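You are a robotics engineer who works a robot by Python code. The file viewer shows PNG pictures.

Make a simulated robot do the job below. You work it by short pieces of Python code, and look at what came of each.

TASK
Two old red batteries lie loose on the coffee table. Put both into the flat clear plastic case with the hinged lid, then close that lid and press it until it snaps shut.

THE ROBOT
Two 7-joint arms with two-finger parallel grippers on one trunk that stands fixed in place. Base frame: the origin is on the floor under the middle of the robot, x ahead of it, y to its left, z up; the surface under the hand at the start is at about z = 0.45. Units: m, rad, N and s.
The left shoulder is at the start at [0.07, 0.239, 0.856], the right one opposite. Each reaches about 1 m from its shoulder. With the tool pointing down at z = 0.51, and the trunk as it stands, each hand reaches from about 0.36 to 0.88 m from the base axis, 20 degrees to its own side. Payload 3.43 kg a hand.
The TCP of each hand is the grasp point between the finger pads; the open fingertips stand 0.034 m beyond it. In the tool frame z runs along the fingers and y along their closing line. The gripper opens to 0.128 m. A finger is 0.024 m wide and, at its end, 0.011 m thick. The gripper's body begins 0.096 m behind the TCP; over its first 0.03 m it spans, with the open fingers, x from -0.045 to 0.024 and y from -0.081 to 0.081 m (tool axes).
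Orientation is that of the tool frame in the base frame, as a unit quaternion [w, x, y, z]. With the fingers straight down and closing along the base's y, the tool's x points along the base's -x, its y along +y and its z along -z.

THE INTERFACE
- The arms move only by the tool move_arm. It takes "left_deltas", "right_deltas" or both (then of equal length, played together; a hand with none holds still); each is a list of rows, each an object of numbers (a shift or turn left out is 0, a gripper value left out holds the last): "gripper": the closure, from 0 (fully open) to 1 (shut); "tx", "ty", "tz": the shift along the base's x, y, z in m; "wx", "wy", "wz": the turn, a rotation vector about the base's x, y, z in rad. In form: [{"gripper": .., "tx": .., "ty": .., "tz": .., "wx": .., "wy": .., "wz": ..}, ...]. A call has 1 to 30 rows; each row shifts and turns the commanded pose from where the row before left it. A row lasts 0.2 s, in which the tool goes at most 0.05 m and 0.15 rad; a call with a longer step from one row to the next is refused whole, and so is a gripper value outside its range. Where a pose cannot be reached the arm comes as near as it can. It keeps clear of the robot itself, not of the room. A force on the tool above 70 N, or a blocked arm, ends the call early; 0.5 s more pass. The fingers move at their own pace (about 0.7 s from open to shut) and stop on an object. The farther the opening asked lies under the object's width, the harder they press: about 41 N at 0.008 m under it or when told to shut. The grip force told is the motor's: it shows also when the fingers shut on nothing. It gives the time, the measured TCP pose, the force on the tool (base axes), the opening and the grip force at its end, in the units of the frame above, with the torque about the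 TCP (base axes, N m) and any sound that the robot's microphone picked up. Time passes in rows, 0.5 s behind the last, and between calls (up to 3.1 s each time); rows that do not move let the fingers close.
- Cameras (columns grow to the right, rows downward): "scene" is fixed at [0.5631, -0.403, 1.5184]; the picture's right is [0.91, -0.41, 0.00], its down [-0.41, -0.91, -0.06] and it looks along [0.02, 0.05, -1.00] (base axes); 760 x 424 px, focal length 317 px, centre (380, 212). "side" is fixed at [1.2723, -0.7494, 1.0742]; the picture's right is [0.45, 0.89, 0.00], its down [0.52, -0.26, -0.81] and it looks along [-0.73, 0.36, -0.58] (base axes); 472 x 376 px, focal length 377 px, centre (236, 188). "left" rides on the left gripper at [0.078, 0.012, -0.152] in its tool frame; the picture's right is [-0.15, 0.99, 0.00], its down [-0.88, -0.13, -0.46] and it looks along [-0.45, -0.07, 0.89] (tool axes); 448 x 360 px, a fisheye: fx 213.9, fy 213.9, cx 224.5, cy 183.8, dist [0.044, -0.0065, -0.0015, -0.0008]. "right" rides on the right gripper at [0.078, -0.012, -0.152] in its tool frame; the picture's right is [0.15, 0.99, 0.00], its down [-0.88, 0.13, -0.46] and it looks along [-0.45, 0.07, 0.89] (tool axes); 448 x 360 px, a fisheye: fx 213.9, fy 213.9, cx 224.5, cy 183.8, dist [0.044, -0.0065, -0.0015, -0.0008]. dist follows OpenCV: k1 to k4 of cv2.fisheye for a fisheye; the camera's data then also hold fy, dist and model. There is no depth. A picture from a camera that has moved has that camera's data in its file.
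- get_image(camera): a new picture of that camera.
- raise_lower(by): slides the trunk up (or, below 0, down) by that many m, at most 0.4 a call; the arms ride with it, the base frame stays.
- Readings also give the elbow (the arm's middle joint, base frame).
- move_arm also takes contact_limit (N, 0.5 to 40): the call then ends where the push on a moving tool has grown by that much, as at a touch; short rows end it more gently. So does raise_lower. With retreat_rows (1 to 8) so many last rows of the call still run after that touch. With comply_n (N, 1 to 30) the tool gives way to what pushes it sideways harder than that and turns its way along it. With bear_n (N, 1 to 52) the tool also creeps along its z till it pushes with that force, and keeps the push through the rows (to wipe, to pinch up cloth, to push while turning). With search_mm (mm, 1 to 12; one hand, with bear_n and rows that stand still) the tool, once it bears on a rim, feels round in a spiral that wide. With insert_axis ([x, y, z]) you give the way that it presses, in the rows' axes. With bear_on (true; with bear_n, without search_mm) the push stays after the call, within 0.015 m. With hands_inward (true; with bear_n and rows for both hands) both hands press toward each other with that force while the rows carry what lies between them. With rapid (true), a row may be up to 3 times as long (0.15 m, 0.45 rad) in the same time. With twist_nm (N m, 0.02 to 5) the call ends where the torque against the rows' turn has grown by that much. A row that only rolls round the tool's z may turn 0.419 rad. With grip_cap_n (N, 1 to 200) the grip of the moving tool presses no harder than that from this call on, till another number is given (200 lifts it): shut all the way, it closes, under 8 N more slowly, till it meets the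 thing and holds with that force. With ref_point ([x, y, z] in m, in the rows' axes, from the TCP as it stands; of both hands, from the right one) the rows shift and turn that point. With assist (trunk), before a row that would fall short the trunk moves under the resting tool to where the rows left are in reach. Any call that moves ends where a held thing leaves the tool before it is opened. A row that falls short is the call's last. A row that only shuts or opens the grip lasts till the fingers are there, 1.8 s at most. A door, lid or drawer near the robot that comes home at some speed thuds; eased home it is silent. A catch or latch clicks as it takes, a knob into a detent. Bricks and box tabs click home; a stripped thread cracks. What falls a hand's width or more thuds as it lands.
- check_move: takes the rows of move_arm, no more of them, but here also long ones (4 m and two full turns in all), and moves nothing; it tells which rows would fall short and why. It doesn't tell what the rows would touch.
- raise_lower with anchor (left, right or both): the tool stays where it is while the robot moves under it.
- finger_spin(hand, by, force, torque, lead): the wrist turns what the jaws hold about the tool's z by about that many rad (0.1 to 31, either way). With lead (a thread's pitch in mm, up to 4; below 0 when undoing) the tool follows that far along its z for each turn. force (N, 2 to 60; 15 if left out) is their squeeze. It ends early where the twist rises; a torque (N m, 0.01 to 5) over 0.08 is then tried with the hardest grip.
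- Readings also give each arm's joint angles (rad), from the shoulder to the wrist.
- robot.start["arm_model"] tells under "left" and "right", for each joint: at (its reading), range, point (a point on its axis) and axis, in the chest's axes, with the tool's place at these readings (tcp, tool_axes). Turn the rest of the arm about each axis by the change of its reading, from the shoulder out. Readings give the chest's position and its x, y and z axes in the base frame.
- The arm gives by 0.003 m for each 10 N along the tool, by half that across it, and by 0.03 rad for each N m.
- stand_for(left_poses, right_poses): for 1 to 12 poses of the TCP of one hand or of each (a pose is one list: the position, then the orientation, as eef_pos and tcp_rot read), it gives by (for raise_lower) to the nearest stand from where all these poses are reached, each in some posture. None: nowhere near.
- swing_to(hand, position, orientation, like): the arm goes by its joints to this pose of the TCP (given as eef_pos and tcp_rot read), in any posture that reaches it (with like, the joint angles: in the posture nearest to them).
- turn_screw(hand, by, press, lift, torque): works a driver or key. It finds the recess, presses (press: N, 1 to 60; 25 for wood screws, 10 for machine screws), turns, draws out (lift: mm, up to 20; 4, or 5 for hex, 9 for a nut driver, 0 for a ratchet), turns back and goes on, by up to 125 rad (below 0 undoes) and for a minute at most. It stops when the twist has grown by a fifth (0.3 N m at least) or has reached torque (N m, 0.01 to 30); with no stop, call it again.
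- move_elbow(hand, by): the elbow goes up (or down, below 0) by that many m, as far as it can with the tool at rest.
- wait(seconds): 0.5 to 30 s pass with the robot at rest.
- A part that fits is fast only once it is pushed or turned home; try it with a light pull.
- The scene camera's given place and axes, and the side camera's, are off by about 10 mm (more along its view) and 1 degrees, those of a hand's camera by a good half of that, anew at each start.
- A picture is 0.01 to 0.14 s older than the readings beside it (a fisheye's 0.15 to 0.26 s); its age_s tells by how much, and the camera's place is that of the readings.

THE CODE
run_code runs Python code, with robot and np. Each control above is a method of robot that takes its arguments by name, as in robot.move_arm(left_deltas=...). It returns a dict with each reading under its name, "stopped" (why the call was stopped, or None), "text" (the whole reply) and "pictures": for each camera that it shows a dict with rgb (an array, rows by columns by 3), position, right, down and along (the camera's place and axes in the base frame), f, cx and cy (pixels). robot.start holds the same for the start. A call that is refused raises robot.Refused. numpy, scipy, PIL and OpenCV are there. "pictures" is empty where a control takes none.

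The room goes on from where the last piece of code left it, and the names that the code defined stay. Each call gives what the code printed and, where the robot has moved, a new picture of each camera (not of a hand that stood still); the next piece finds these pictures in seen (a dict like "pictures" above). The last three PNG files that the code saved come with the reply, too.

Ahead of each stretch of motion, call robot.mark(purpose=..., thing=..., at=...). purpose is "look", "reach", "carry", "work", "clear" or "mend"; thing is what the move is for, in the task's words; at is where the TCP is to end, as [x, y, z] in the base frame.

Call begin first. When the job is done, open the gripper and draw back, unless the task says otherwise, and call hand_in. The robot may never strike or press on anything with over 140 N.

Request:
begin()

```text
The code runs in /workdir/runs/start0.
time: 0.0
left_eef_pos: [0.5734, -0.0182, 0.7353]
left_tcp_rot: [-0.001, 0.0, 1.0, 0.001]
left_ft_force: [0.1, 0.9, -0.4]
left_torque: [0.0, -0.02, -0.03]
left_width: 0.1277
left_gripper_force: 0.0
left_joint angles: [1.478, 0.169, -1.117, 1.642, 1.499, -2.012, 1.435]
left_elbow: [0.5, 0.2818, 0.8315]
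right_eef_pos: [0.3917, -0.4531, 0.7185]
right_tcp_rot: [-0.001, 0.0, 1.0, 0.0]
right_ft_force: [0.4, -0.7, 0.1]
right_torque: [0.02, 0.0, -0.01]
right_width: 0.1279
right_gripper_force: 0.0
right_joint angles: [0.81, 1.374, -0.379, 2.26, 1.751, -1.997, 0.84]
right_elbow: [0.1625, -0.6571, 0.8117]
trunk travel left (down, up): [-0.336, 0.604]
chest position: [0.0036, -0.0024, 0.8562]
chest axes: [[1.0, 0.0, -0.0035], [0.0, 1.0, 0.0019], [0.0035, -0.0019, 1.0]]
at 0 s; pictures: scene, right, left, side
```

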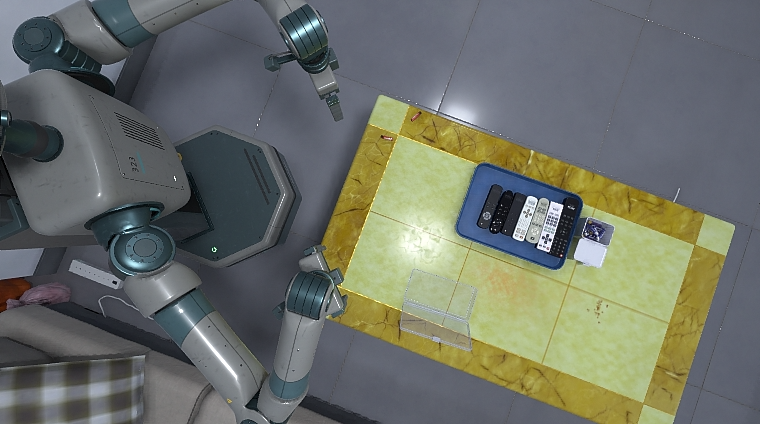

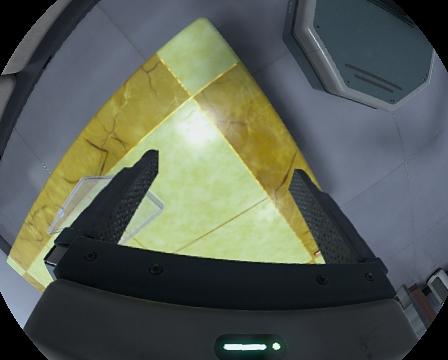

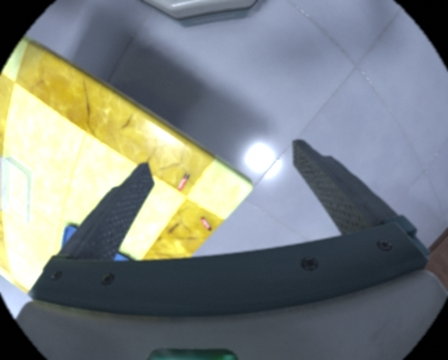

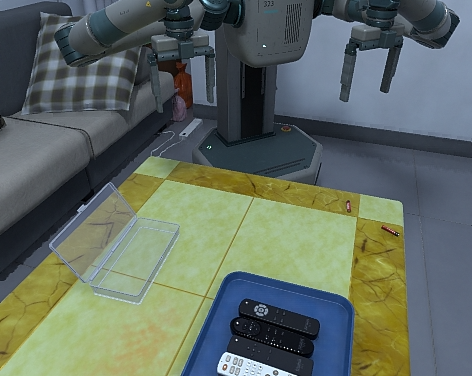

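```python
import cv2, json
from PIL import Image
from scipy.spatial.transform import Rotation as Rot
print(robot.start.keys())
P0=robot.start['pictures']
for k,v in P0.items():
    print(k,{a:b for a,b in v.items() if a!='rgb'})
def crop(p,box,s,name,grid=0):
    im=Image.fromarray(np.asarray(p['rgb']).astype(np.uint8)).crop(box)
    im=im.resize((im.width*s,im.height*s),Image.BICUBIC)
    im.save(name)
crop(P0['scene'],(385,255,495,365),9,'a.png')
crop(P0['side'],(35,170,195,320),6,'b.png')
crop(P0['scene'],(360,85,450,165),10,'c.png')
print(robot.start['arm_model'])
```

```text
dict_keys(['stopped', 'text', 'time', 'left_eef_pos', 'left_tcp_rot', 'left_ft_force', 'left_torque', 'left_width', 'left_gripper_force', 'left_joint angles', 'left_elbow', 'right_eef_pos', 'right_tcp_rot', 'right_ft_force', 'right_torque', 'right_width', 'right_gripper_force', 'right_joint angles', 'right_elbow', 'trunk travel left (down, up)', 'chest position', 'chest axes', 'pictures', 'arm_model'])
scene {'position': array([ 0.5631, -0.403 ,  1.5184]), 'right': array([ 0.9103, -0.414 ,  0.    ]), 'down': array([-0.4133, -0.9088, -0.057 ]), 'along': array([ 0.0236,  0.0519, -0.9984]), 'f': 317.0, 'cx': 380.0, 'cy': 212.0, 'age_s': 0.11}
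right {'position': array([ 0.3132, -0.4657,  0.8713]), 'right': array([-0.1469,  0.9892,  0.    ]), 'down': array([0.8818, 0.1309, 0.4531]), 'along': array([ 0.4481,  0.0665, -0.8915]), 'f': 213.9, 'cx': 224.5, 'cy': 183.8, 'fy': 213.9, 'dist': array([ 0.044 , -0.0065, -0.0015, -0.0008]), 'model': 'fisheye', 'age_s': 0.226}
left {'position': array([ 0.4961, -0.0054,  0.8864]), 'right': array([0.146 , 0.9892, 0.0018]), 'down': array([ 0.8812, -0.1308,  0.4542]), 'along': array([ 0.4496, -0.0647, -0.8908]), 'f': 213.9, 'cx': 224.5, 'cy': 183.8, 'fy': 213.9, 'dist': array([ 0.044 , -0.0065, -0.0015, -0.0008]), 'model': 'fisheye', 'age_s': 0.203}
side {'position': array([ 1.2723, -0.7494,  1.0742]), 'right': array([0.4472, 0.8944, 0.    ]), 'down': array([ 0.5223, -0.2612, -0.8118]), 'along': array([-0.726,  0.363, -0.584]), 'f': 376.6, 'cx': 236.0, 'cy': 188.0, 'age_s': 0.124}
{'left': {'at': [1.4776, 0.16877, -1.11736, 1.64166, 1.50011, -2.01167, 1.43536], 'range': [[-1.15192, 2.96706], [-0.40143, 2.56563], [-2.56563, 2.56563], [0.03491, 2.51327], [-2.86234, 2.86234], [-2.00713, 2.00713], [-3.00197, 3.00197]], 'point': [[0.067, 0.1649, 0.0003], [0.067, 0.2411, 0.0001], [0.1932, 0.2626, -0.0112], [0.4938, 0.284, -0.0239], [0.5391, 0.191, 0.0204], [0.5665, -0.0138, 0.1188], [0.5668, -0.014, 0.0638]], 'axis': [[0.0, -1.0, 0.0019], [0.0895, 0.0019, 0.996], [-0.9818, -0.1678, 0.0885], [-0.0072, -0.4335, -0.9011], [-0.1196, 0.895, -0.4296], [-0.9908, -0.1351, -0.0055], [-0.0059, 0.0025, 1.0]], 'slides': [False, False, False, False, False, False, False], 'tcp': [0.5679, -0.0144, -0.1172], 'tool_axes': [[-1.0, -0.0001, -0.0059], [-0.0001, 1.0, -0.0025], [0.0059, -0.0025, -1.0]]}, 'right': {'at': [0.81018, 1.37305, -0.37786, 2.2595, 1.74987, -1.99648, 0.83968], 'range': [[-1.15192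, 2.96706], [-0.40143, 2.56563], [-2.56563, 2.56563], [0.03491, 2.51327], [-2.86234, 2.86234], [-2.00713, 2.00713], [-3.00197, 3.00197]], 'point': [[0.067, -0.1617, 0.0009], [0.067, -0.2378, 0.001], [0.0853, -0.3639, -0.0161], [0.1576, -0.6556, -0.042], [0.245, -0.6056, 0.0081], [0.3836, -0.4499, 0.1029], [0.3839, -0.4501, 0.0479]], 'axis': [[0.0, -1.0, 0.0019], [-0.6869, -0.0014, -0.7268], [0.1428, -0.9808, -0.1331], [-0.4089, -0.1809, 0.8945], [0.6052, 0.6799, 0.4142], [0.7449, -0.6671, 0.0066], [0.0058, -0.0033, -1.0]], 'slides': [False, False, False, False, False, False, False], 'tcp': [0.3849, -0.4507, -0.1331], 'tool_axes': [[-1.0, -0.0009, -0.0058], [-0.0009, 1.0, -0.0033], [0.0058, -0.0033, -1.0]]}}
at 0 s; pictures: a.png, b.png, c.png
```

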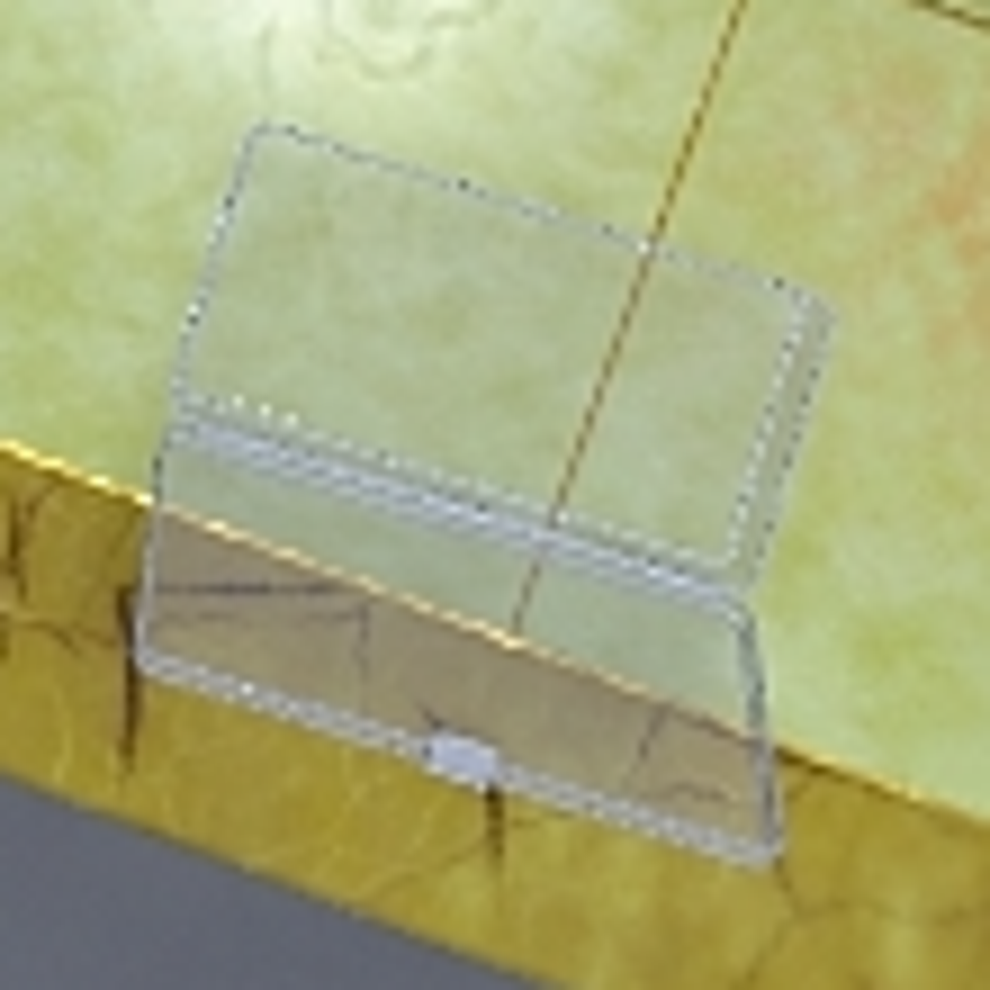

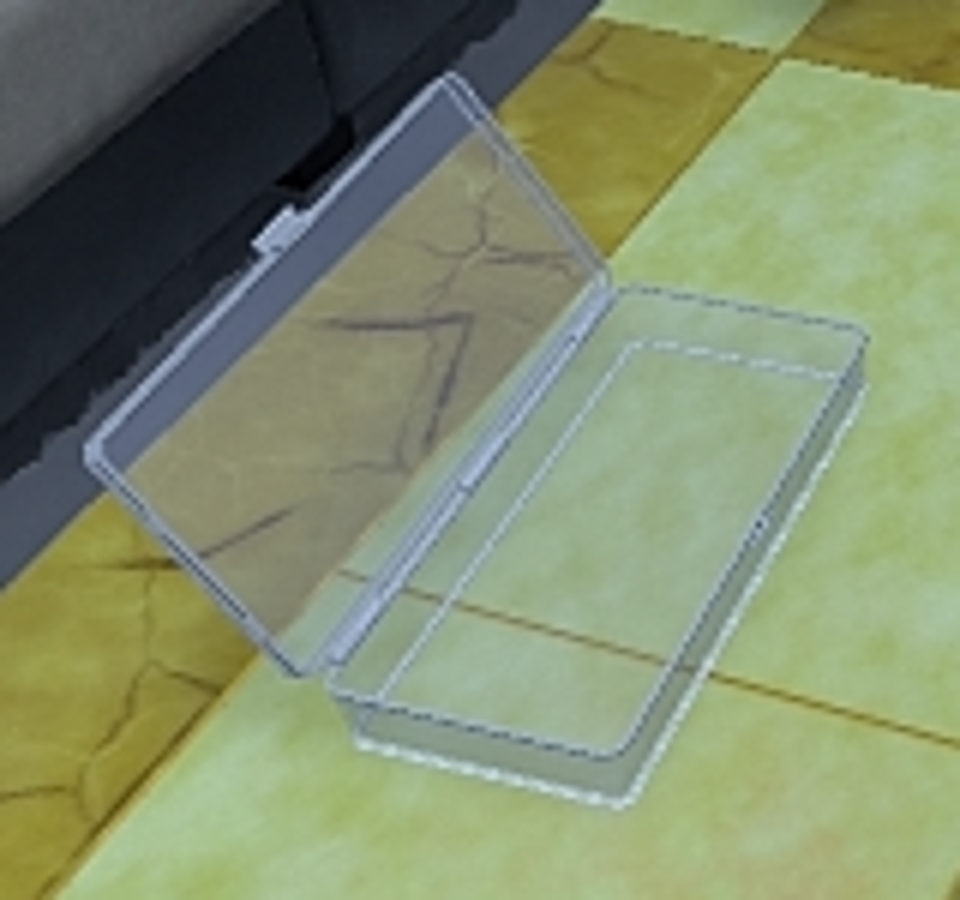

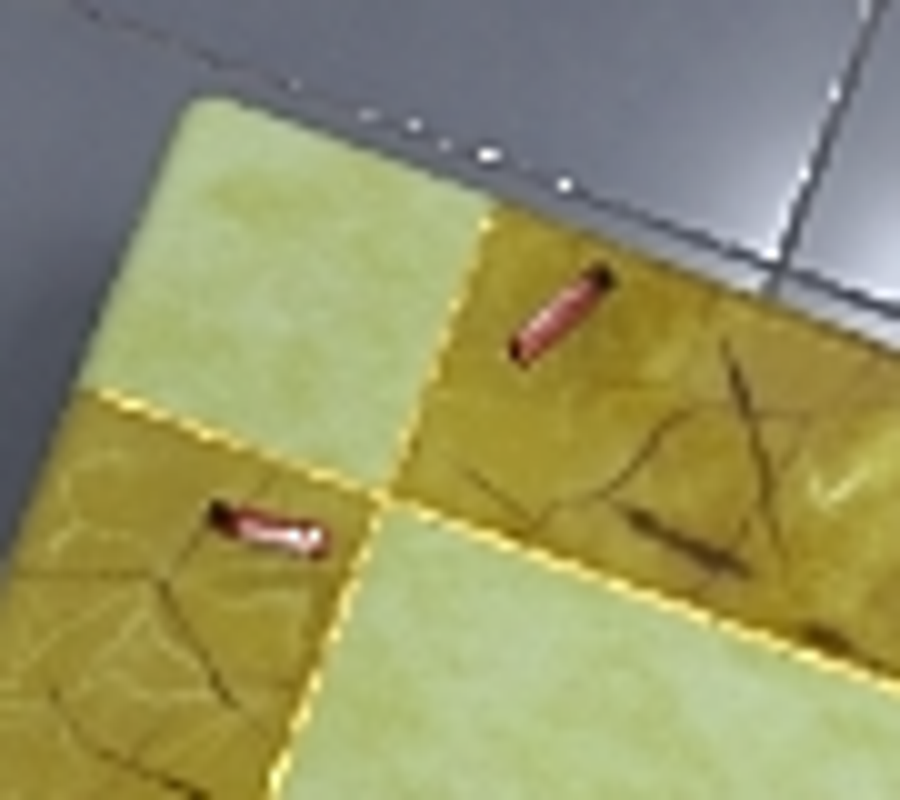

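```python
np.set_printoptions(precision=4,suppress=True,linewidth=150)
def ray(p,u,v):
    x=(u-p['cx'])/p['f']; y=(v-p['cy'])/p.get('fy',p['f'])
    if p.get('model')=='fisheye':
        td=np.hypot(x,y); k=p['dist']; t=td
        for _ in range(20):
            t=td/(1+k[0]*t**2+k[1]*t**4+k[2]*t**6+k[3]*t**8)
        s=np.sin(t)/max(td,1e-9); d=np.array([x*s,y*s,np.cos(t)])
    else: d=np.array([x,y,1.])
    d=d[0]*np.array(p['right'])+d[1]*np.array(p['down'])+d[2]*np.array(p['along'])
    return np.array(p['position']),d/np.linalg.norm(d)
def proj(p,X):
    d=np.array(X)-p['position']; x,y,z=d@p['right'],d@p['down'],d@p['along']
    if p.get('model')=='fisheye':
        r=np.hypot(x,y); t=np.arctan2(r,z); k=p['dist']; td=t*(1+k[0]*t**2+k[1]*t**4+k[2]*t**6+k[3]*t**8)
        return np.array([p['cx']+p['f']*td*x/r,p['cy']+p['f']*td*y/r])
    return np.array([p['cx']+p['f']*x/z,p['cy']+p['f']*y/z])
def onz(p,u,v,z):
    o,d=ray(p,u,v); return o+d*(z-o[2])/d[2]
def tri(rs):
    A=np.zeros((3,3));b=np.zeros(3)
    for o,d in rs:
        M=np.eye(3)-np.outer(d,d);A+=M;b+=M@o
    X=np.linalg.solve(A,b)
    return X,[round(float(np.linalg.norm(np.cross(X-o,d))),4) for o,d in rs]
sc=lambda x,y:(385+x/9,255+y/9)
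sd=lambda x,y:(35+x/6,170+y/6)
pts={'rim near-left':(sc(255,120),sd(872,328)),'rim far-left':(sc(838,300),sd(622,762)),'rim far-right':(sc(752,590),sd(326,692)),'rim near-right':(sc(172,412),sd(618,286)),
'lid near':(sc(138,668),sd(450,72)),'lid far':(sc(778,864),sd(85,455)),'tab':(sc(462,760),sd(278,230)),'bot far-left':(sc(803,295),sd(628,806)),'bot far-right':(sc(730,560),sd(355,742))}
for k,(a,b) in pts.items(): print(k,*tri([ray(P0['scene'],*a),ray(P0['side'],*b)]))
crop(P0['side'],(325,180,415,255),10,'a.png')
crop(P0['left'],(150,140,270,250),8,'b.png')
crop(P0['right'],(0,0,340,300),3,'c.png')
```

```text
rim near-left [ 0.6094 -0.5631  0.4801] [0.0026, 0.0026]
rim far-left [ 0.7735 -0.7071  0.4814] [0.0018, 0.0018]
rim far-right [ 0.7017 -0.7871  0.4811] [0.0019, 0.0019]
rim near-right [ 0.5386 -0.6459  0.4794] [0.0032, 0.0032]
lid near [ 0.4976 -0.6903  0.574 ] [0.0005, 0.0005]
lid far [ 0.6599 -0.834   0.5736] [0.0007, 0.0007]
tab [ 0.5802 -0.7614  0.5799] [0.0027, 0.0027]
bot far-left [ 0.7682 -0.7081  0.4535] [0.0017, 0.0017]
bot far-right [ 0.7025 -0.7836  0.4546] [0.0018, 0.0018]
at 0 s; pictures: a.png, b.png, c.png
```

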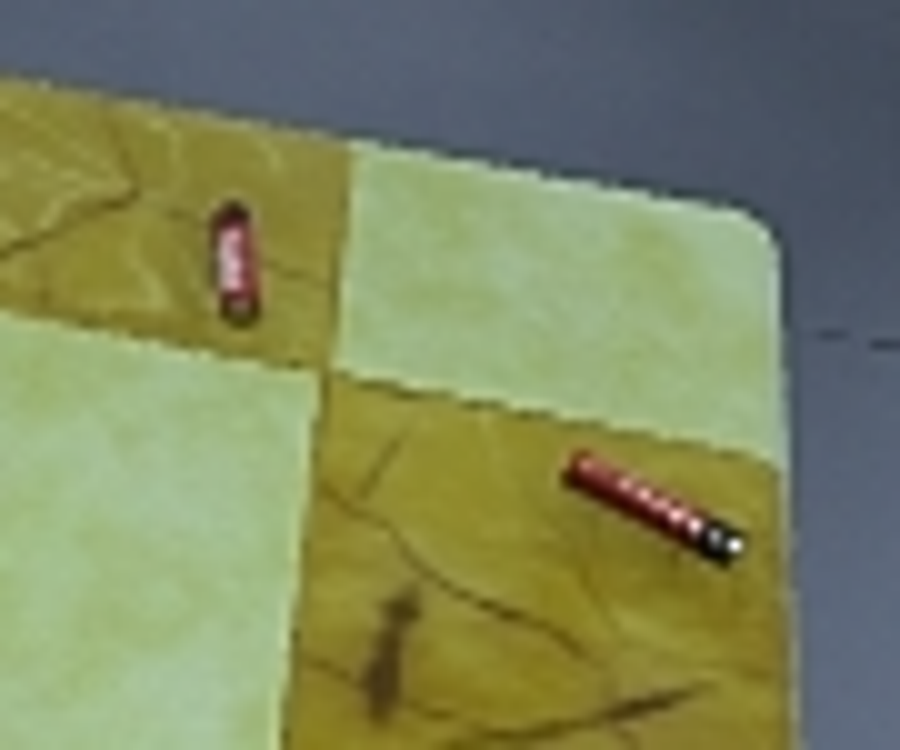

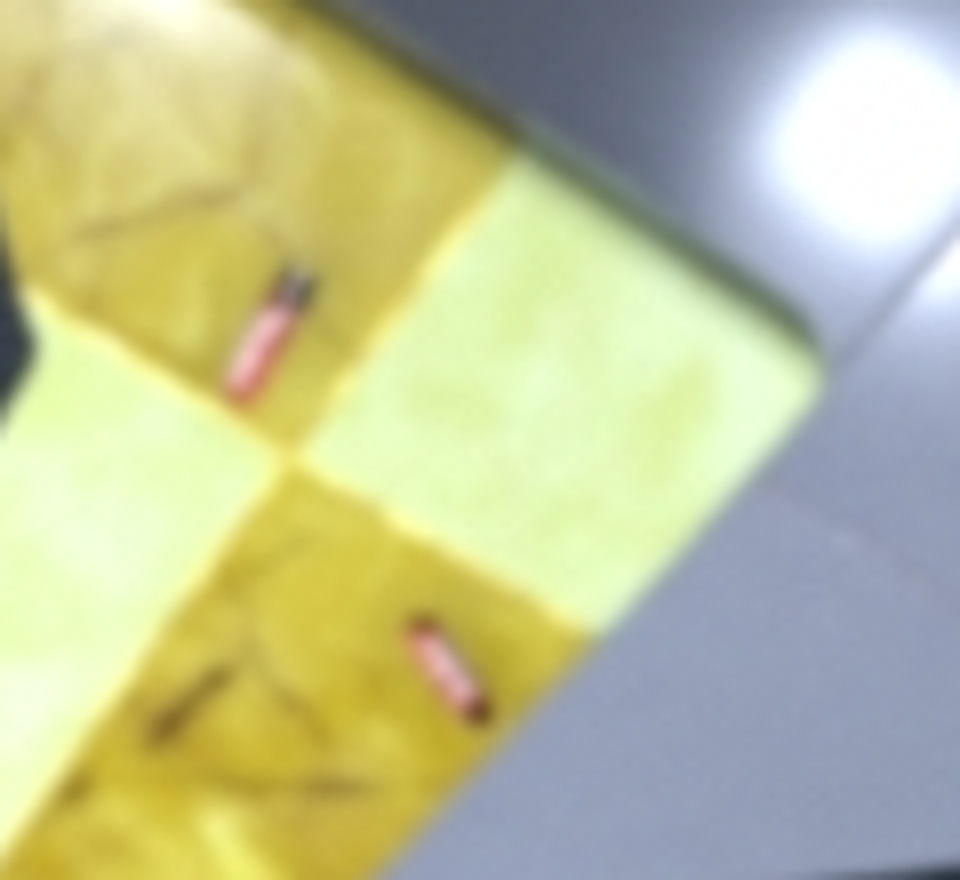

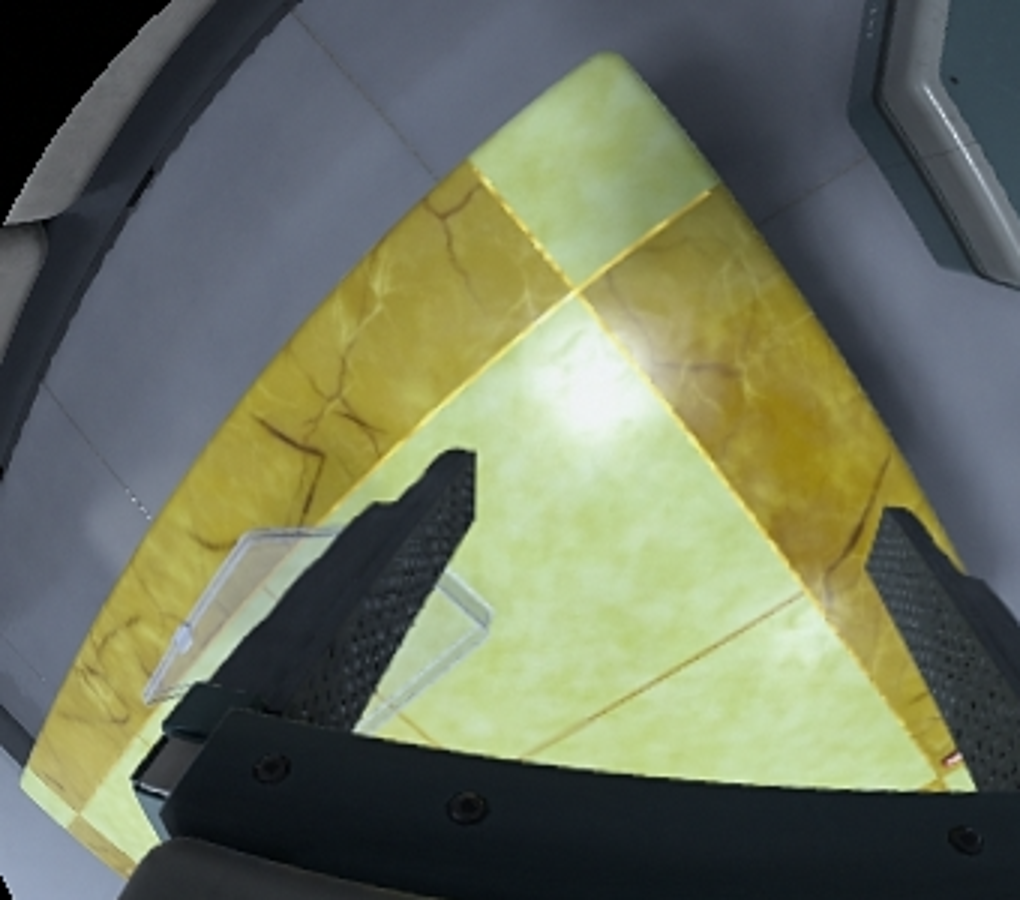

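```python
s2=lambda x,y:(360+x/10,85+y/10); d2=lambda x,y:(325+x/10,180+y/10); l2=lambda x,y:(150+x/8,140+y/8); r2=lambda x,y:(x/3,y/3)
pp={'A black':(s2(207,513),d2(231,208),l2(304,268)),'A red':(s2(328,544),d2(241,312),l2(233,400)),
'B red':(s2(513,358),d2(568,466),l2(415,620)),'B black':(s2(608,268),d2(738,548),l2(484,720)),
'cross':(s2(388,497),d2(327,371),l2(290,460)),'e1':(s2(497,203),d2(778,465),l2(596,637)),'e2':(s2(80,390),d2(350,143),l2(521,152))}
for k,(a,b,c) in pp.items():
    print(k,*tri([ray(P0['scene'],*a),ray(P0['side'],*b),ray(P0['left'],*c)]))
    z=0.455 if k[0] in 'AB' else 0.45
    print('    ',onz(P0['scene'],*a,z),onz(P0['side'],*b,z),onz(P0['left'],*c,z))
print(onz(P0['right'],*r2(577,292),.45),onz(P0['side'],165.5,179.5,.45),onz(P0['right'],*r2(938,783),.45))
print(onz(P0['right'],*r2(493,612),.48),onz(P0['right'],*r2(245,532),.574),onz(P0['right'],*r2(146,700),.574))
```

```text
A black [ 0.6877 -0.1148  0.4489] [0.0106, 0.0031, 0.0082]
     [ 0.6973 -0.1136  0.455 ] [ 0.69   -0.1213  0.455 ] [ 0.6764 -0.1134  0.455 ]
A red [ 0.7235 -0.1433  0.4507] [0.0082, 0.0017, 0.0067]
     [ 0.7304 -0.1404  0.455 ] [ 0.7258 -0.1483  0.455 ] [ 0.7143 -0.1436  0.455 ]
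B red [ 0.8084 -0.1086  0.4492] [0.0077, 0.0041, 0.0046]
     [ 0.8147 -0.1079  0.455 ] [ 0.8089 -0.116   0.455 ] [ 0.7987 -0.1062  0.455 ]
B black [ 0.8505 -0.0942  0.4505] [0.0081, 0.0047, 0.0045]
     [ 0.8575 -0.0929  0.455 ] [ 0.8494 -0.101   0.455 ] [ 0.8412 -0.0921  0.455 ]
cross [ 0.7491 -0.1343  0.4452] [0.0086, 0.0029, 0.0063]
     [ 0.7567 -0.1328  0.45  ] [ 0.75   -0.1396  0.45  ] [ 0.7393 -0.133   0.45  ]
e1 [ 0.8275 -0.0543  0.4428] [0.0078, 0.0047, 0.0045]
     [ 0.8337 -0.0549  0.45  ] [ 0.8282 -0.064   0.45  ] [ 0.8169 -0.0519  0.45  ]
e2 [ 0.6672 -0.0511  0.4351] [0.0104, 0.0037, 0.0078]
     [ 0.676  -0.0552  0.45  ] [ 0.6769 -0.0672  0.45  ] [ 0.6536 -0.0484  0.45  ]
[ 0.3499 -0.5227  0.45  ] [ 0.3658 -0.5271  0.45  ] [ 0.7456 -0.131   0.45  ]
[ 0.5791 -0.561   0.48  ] [ 0.487  -0.6951  0.574 ] [ 0.6533 -0.8349  0.574 ]
at 0 s; pictures: none, as the robot has not moved
```

```python
def q2R(q): return Rot.from_quat([q[1],q[2],q[3],q[0]])
def R2q(R): q=R.as_quat(); return [q[3],q[0],q[1],q[2]]
RD=q2R([0,0,1,0])
def ori(yaw,lean=0,roll=0):
    # lean>0: fingertips point away from the robot (along yaw); roll about the yaw direction
    return Rot.from_euler('z',yaw,degrees=True)*Rot.from_euler('x',roll,degrees=True)*Rot.from_euler('y',-lean,degrees=True)*RD
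def row(dp,dw,g=None):
    r=dict(tx=float(dp[0]),ty=float(dp[1]),tz=float(dp[2]),wx=float(dw[0]),wy=float(dw[1]),wz=float(dw[2]))
    if g is not None: r['gripper']=float(np.clip(g,0,1))
    return r
def longrows(p,R,poses):
    out=[];p=np.array(p)
    for p2,R2 in poses:
        out.append(row(np.array(p2)-p,(R2*R.inv()).as_rotvec()));p=np.array(p2);R=R2
    return out
S=robot.start
p0=np.array(S['right_eef_pos']);R0=q2R(S['right_tcp_rot'])
print(ori(0,15).apply([0,0,1]))
poses=[([.69,-.14,.56],ori(-38)),([.70,-.128,.486],ori(-38)),([.70,-.135,.56],ori(-38)),([.67,-.69,.56],ori(-41)),([.67,-.69,.49],ori(-41)),([.67,-.69,.56],ori(-41)),([.80,-.11,.56],ori(18,15)),([.817,-.103,.486],ori(18,15))]
print(robot.check_move(right_deltas=longrows(p0,R0,poses))['text'])
def overlay(p,box,s,name,pts=(),lines=()):
    im=Image.fromarray(np.asarray(p['rgb']).astype(np.uint8)).crop(box)
    im=np.array(im.resize((im.width*s,im.height*s),Image.BICUBIC))
    f=lambda X:tuple(int(round(c)) for c in (proj(p,X)-np.array(box[:2]))*s)
    for X in pts: cv2.circle(im,f(X),3,(255,0,255),-1)
    for a,b in lines:
        for t in np.linspace(0,1,15): cv2.circle(im,f(np.array(a)*(1-t)+np.array(b)*t),1,(255,0,0),-1)
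    Image.fromarray(im).save(name)
tips=[p0+R0.apply([x,y,.034]) for x in(-.012,0,.012) for y in(-.064,.064)]
overlay(P0['right'],(110,130,340,230),5,'a.png',tips)
crop(P0['scene'],(230,0,480,200),4,'b.png')
crop(P0['side'],(100,0,472,140),3,'c.png')
```

```text
[ 0.2588  0.     -0.9659]
every row is in reach
at 0 s; pictures: scene, side, a.png, b.png, c.png
```

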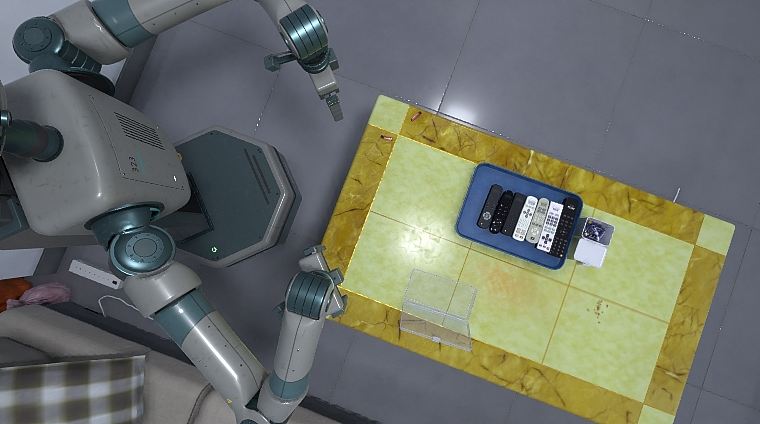

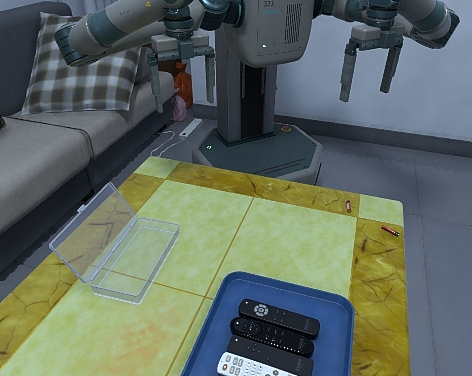

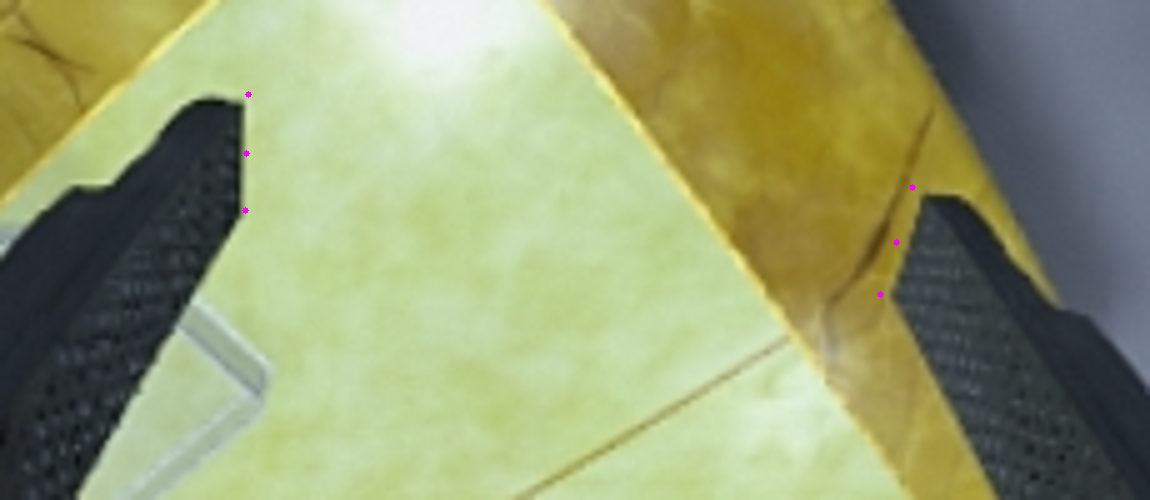

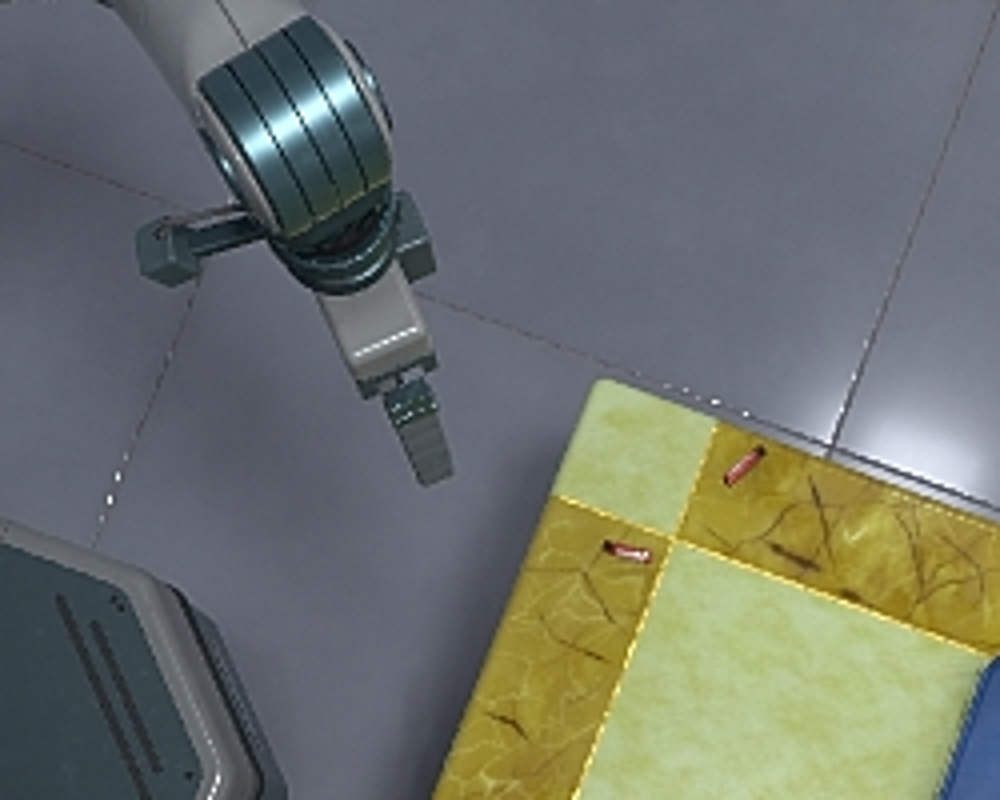

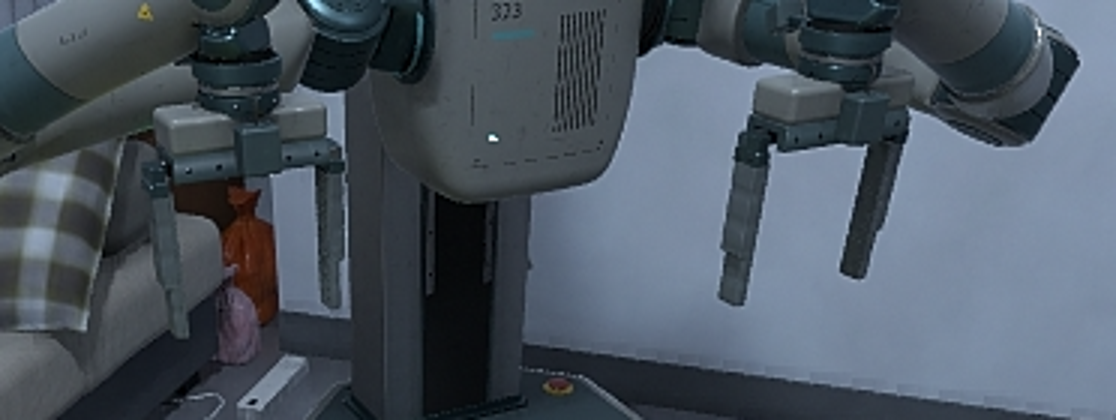

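```python
from scipy.interpolate import PchipInterpolator
from scipy.spatial.transform import Slerp
cmd={'p':p0.copy(),'R':R0,'g':0.0}
def gw(w): return 1-w/0.128
def path(wps,vmax=0.042,wmax=0.13,nmin=2,ease=True):
    """wps: list of (pos,Rot,grip or None) from the commanded pose; smooth rows"""
    ps=[cmd['p']]+[np.array(w[0],float) for w in wps]; Rs=[cmd['R']]+[w[1] for w in wps]
    gs=[cmd['g']]
    for w in wps: gs.append(gs[-1] if w[2] is None else w[2])
    useg=any(w[2] is not None for w in wps)
    s=[0]
    for i in range(1,len(ps)):
        s.append(s[-1]+max(np.linalg.norm(ps[i]-ps[i-1])/vmax,(Rs[i]*Rs[i-1].inv()).magnitude()/wmax,1e-3))
    f=PchipInterpolator(s,np.array(ps)); sl=Slerp(s,Rot.concatenate(Rs))
    for n in range(max(nmin,int(np.ceil(s[-1]))),80):
        w=np.ones(n)
        if ease and n>=5: w[0]=w[-1]=.4; w[1]=w[-2]=.8
        elif ease and n>=3: w[0]=w[-1]=.6
        t=np.minimum(np.r_[0,np.cumsum(w)]/w.sum()*s[-1],s[-1])
        P=f(t);RR=sl(t);G=np.interp(t,s,gs)
        dp=np.diff(P,axis=0);dw=np.array([(RR[i+1]*RR[i].inv()).as_rotvec() for i in range(n)])
        if np.linalg.norm(dp,axis=1).max()<=min(.049,vmax*1.15) and np.linalg.norm(dw,axis=1).max()<=.147: break
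    return [row(dp[i],dw[i],G[i+1] if useg else None) for i in range(n)],(ps[-1],Rs[-1],gs[-1])
LOG=[]
def show(r):
    print({k:r[k] for k in r if k.startswith('right') or k in('stopped','time','chest position') or 'sound' in k})
    print([l for l in r['text'].split('\n') if not l.startswith(('left_','right_','chest','trunk','time'))])
def go(wps,vmax=0.042,nmin=2,ease=True,**kw):
    rows,(p,R,g)=path(wps,vmax=vmax,nmin=nmin,ease=ease)
    r=robot.move_arm(right_deltas=rows,**kw)
    cmd.update(p=p,R=R,g=g)
    if r['stopped']: cmd.update(p=np.array(r['right_eef_pos']),R=q2R(r['right_tcp_rot']))
    LOG.append(r);print(len(rows),'rows');show(r);return r
wps=[([.655,-.235,.552],ori(-32),gw(.04)),([.698,-.131,.522],ori(-38),gw(.04))]
print(robot.check_move(right_deltas=path(wps)[0])['text'])
robot.mark(purpose='reach',thing='first red battery',at=[.70,-.128,.486])
r=go(wps)
```

```text
every row is in reach
13 rows
{'stopped': None, 'time': 3.8, 'right_eef_pos': [0.696, -0.1313, 0.5224], 'right_tcp_rot': [-0.001, 0.326, 0.945, 0.001], 'right_ft_force': [-0.6, 0.1, -0.4], 'right_torque': [0.02, -0.02, 0.0], 'right_width': 0.0399, 'right_gripper_force': 0.1, 'right_joint angles': [1.227, 0.389, -1.225, 1.363, 1.211, -1.696, 1.559], 'right_elbow': [0.4573, -0.371, 0.7295], "right joints allow a turn about the tool's z of": [1.571, -4.538], 'chest position': [0.0048, -0.0002, 0.8562]}
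["right joints allow a turn about the tool's z of: [1.571, -4.538]"]
at 4 s; pictures: scene, right, side
```

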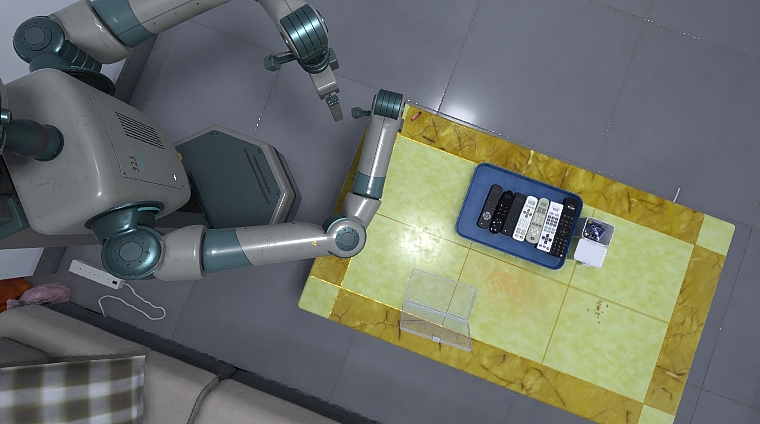

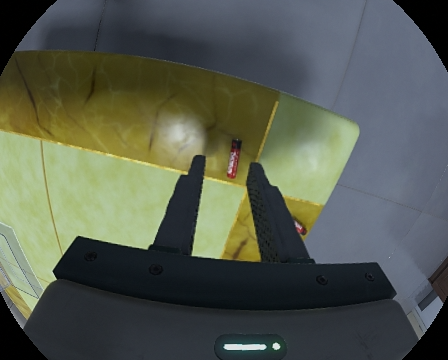

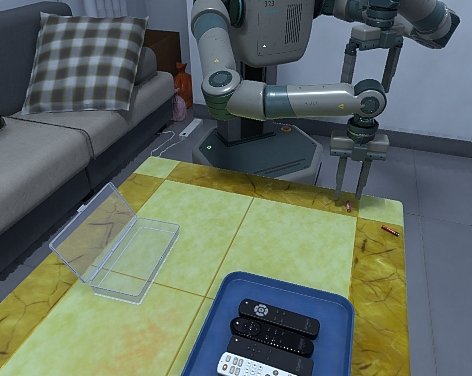

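```python
P1=dict(seen)
p1=np.array(r['right_eef_pos']);R1=q2R(r['right_tcp_rot'])
tips=[p1+R1.apply([x,y,.034]) for x in(-.012,0,.012) for y in(-.02,.02)]
overlay(P1['right'],(175,120,285,210),10,'a.png',tips)
overlay(P1['side'],(315,165,415,255),10,'b.png',tips)
crop(P1['right'],(0,40,380,260),3,'c.png')
print(P1['right']['position'],p1+R1.apply([.078,-.012,-.152]))
```

```text
[ 0.6276 -0.0931  0.6757] [ 0.6274 -0.093   0.6746]
at 4 s; pictures: a.png, b.png, c.png
```

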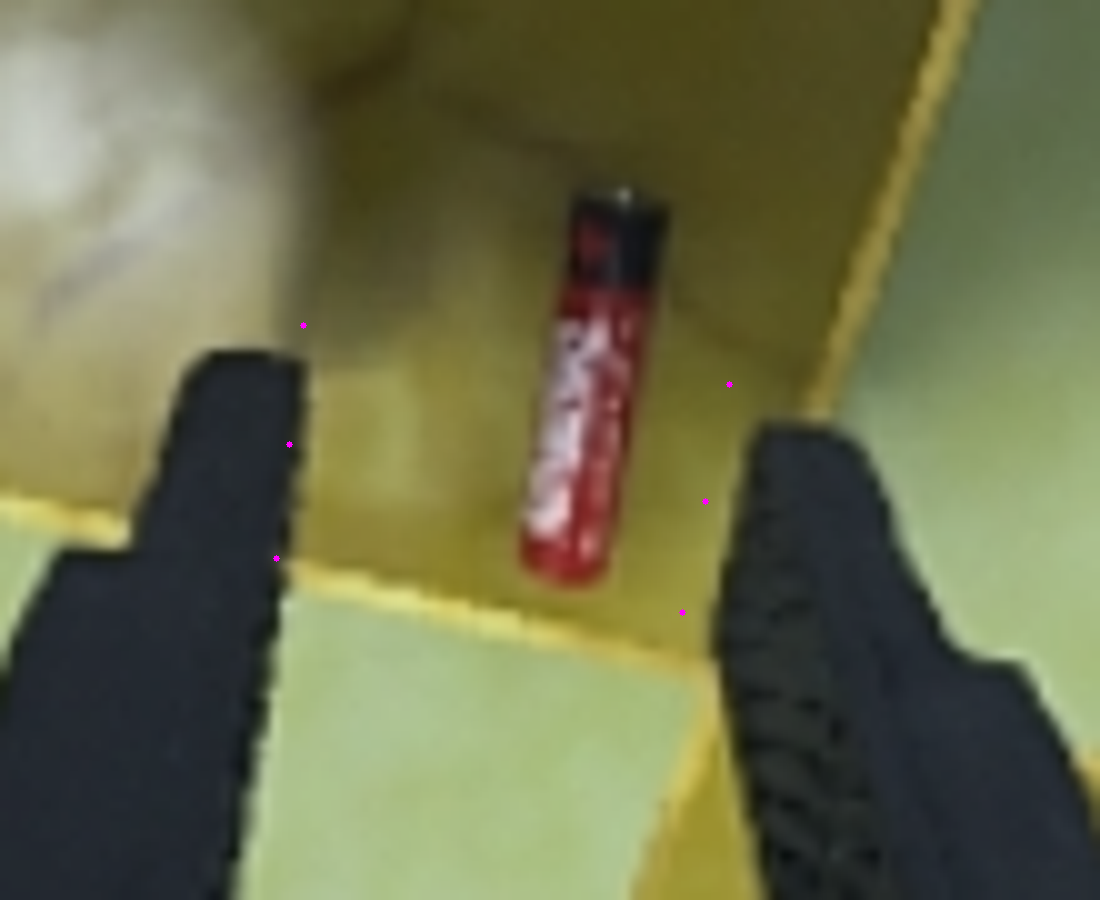

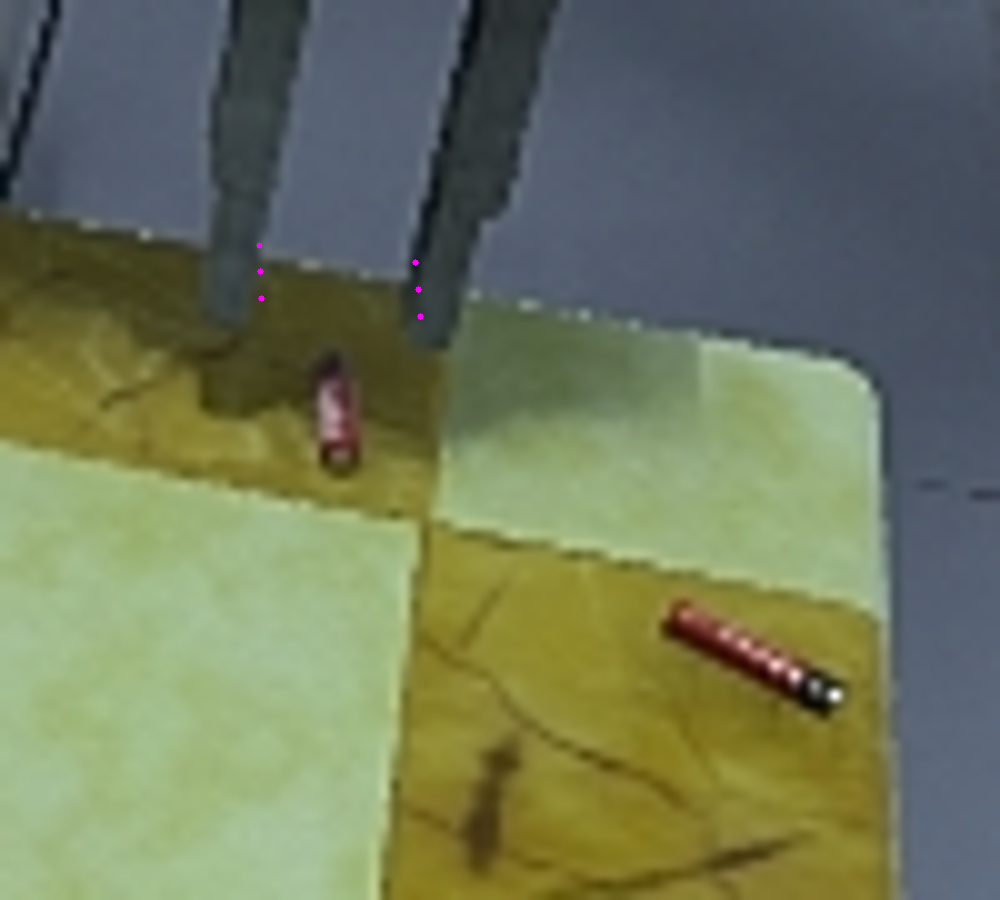

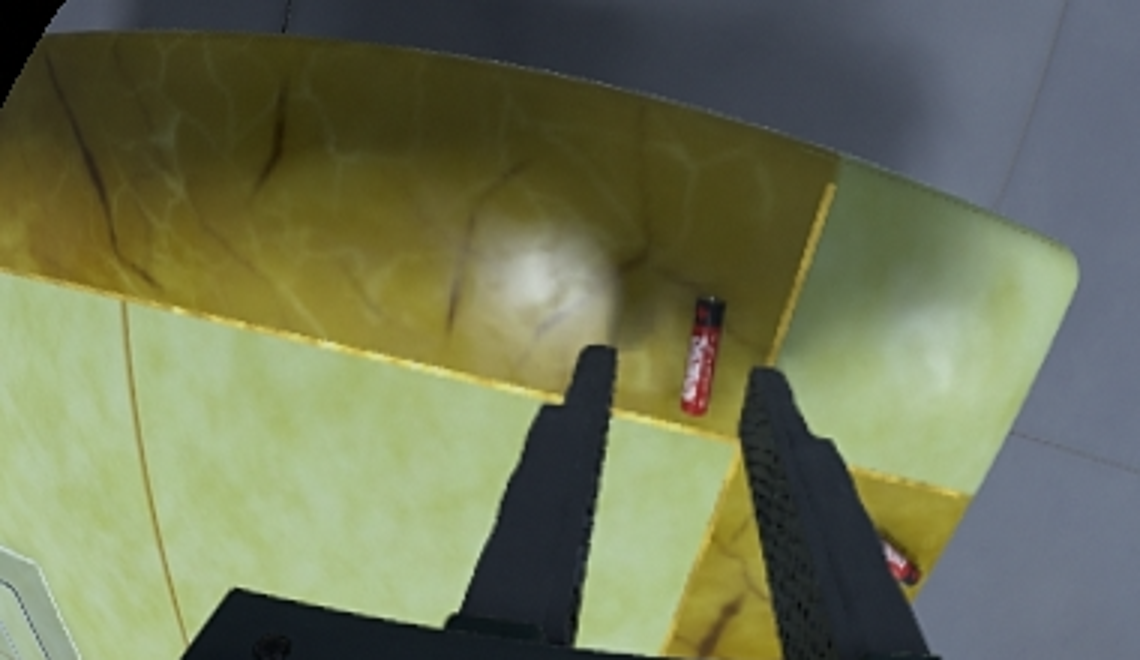

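```python
from scipy.optimize import least_squares
CAMS=['scene','side','right','left']
def adj(p,c):
    q=dict(p);M=np.array([p['right'],p['down'],p['along']]).T
    q['position']=np.array(p['position'])+M@c[:3]
    M2=M@Rot.from_rotvec(c[3:]).as_matrix()
    q['right'],q['down'],q['along']=M2.T
    return q
obs=[] # (cam,pic,name,uv,sigma)
for k,(a,b,c) in pp.items():
    if k in('e1','e2'): sg=1.2
    elif k=='cross': sg=.4
    else: sg=.8
    obs+= [('scene',P0['scene'],k,a,sg),('side',P0['side'],k,b,sg),('left',P0['left'],k,c,sg)]
for k,(a,b) in pts.items(): obs+=[('scene',P0['scene'],k,a,.8),('side',P0['side'],k,b,.8)]
a3=lambda x,y:(175+x/10,120+y/10)
obs+=[('right',P1['right'],'A black',a3(622,198),.6),('right',P1['right'],'A red',a3(563,578),.6),('right',P1['right'],'cross',a3(722,665),.6),
('right',P0['right'],'cross',r2(938,783),1),('right',P1['right'],'e1',r2(970,497),1.2),('right',P1['right'],'mid',r2(125,297),.5),('right',P0['right'],'mid',r2(808,594),.5),
('right',P0['right'],'cross2',r2(577,292),.4),('right',P0['right'],'lid near',r2(245,532),1),('right',P0['right'],'lid far',r2(146,700),1),('right',P0['right'],'tab',r2(183,637),1)]
known=[] # (cam,pic,p,R,x,ysign,w,uv)
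a0=lambda x,y:(110+x/5,130+y/5); b3=lambda x,y:(315+x/10,165+y/10); c0=lambda x,y:(100+x/3,y/3)
known+=[('right',P0['right'],p0,R0,.012,-1,.064,a0(245,101)),('right',P0['right'],p0,R0,-.012,-1,.064,a0(243,213)),('right',P0['right'],p0,R0,.012,1,.064,a0(923,194)),('right',P0['right'],p0,R0,-.012,1,.064,a0(891,299)),
('right',P1['right'],p1,R1,.012,-1,.02,a3(308,357)),('right',P1['right'],p1,R1,.012,1,.02,a3(756,420)),('right',P1['right'],p1,R1,-.012,1,.02,a3(714,635)),
('side',P1['side'],p1,R1,-.012,-1,.02,b3(247,332)),('side',P1['side'],p1,R1,-.012,1,.02,b3(410,350))]
crop(P1['scene'],(295,195,395,315),8,'a.png')
crop(P0['side'],(130,145,280,215),7,'b.png')
crop(P0['right'],(35,160,185,255),7,'c.png')
```

```text
at 4 s; pictures: a.png, b.png, c.png
```

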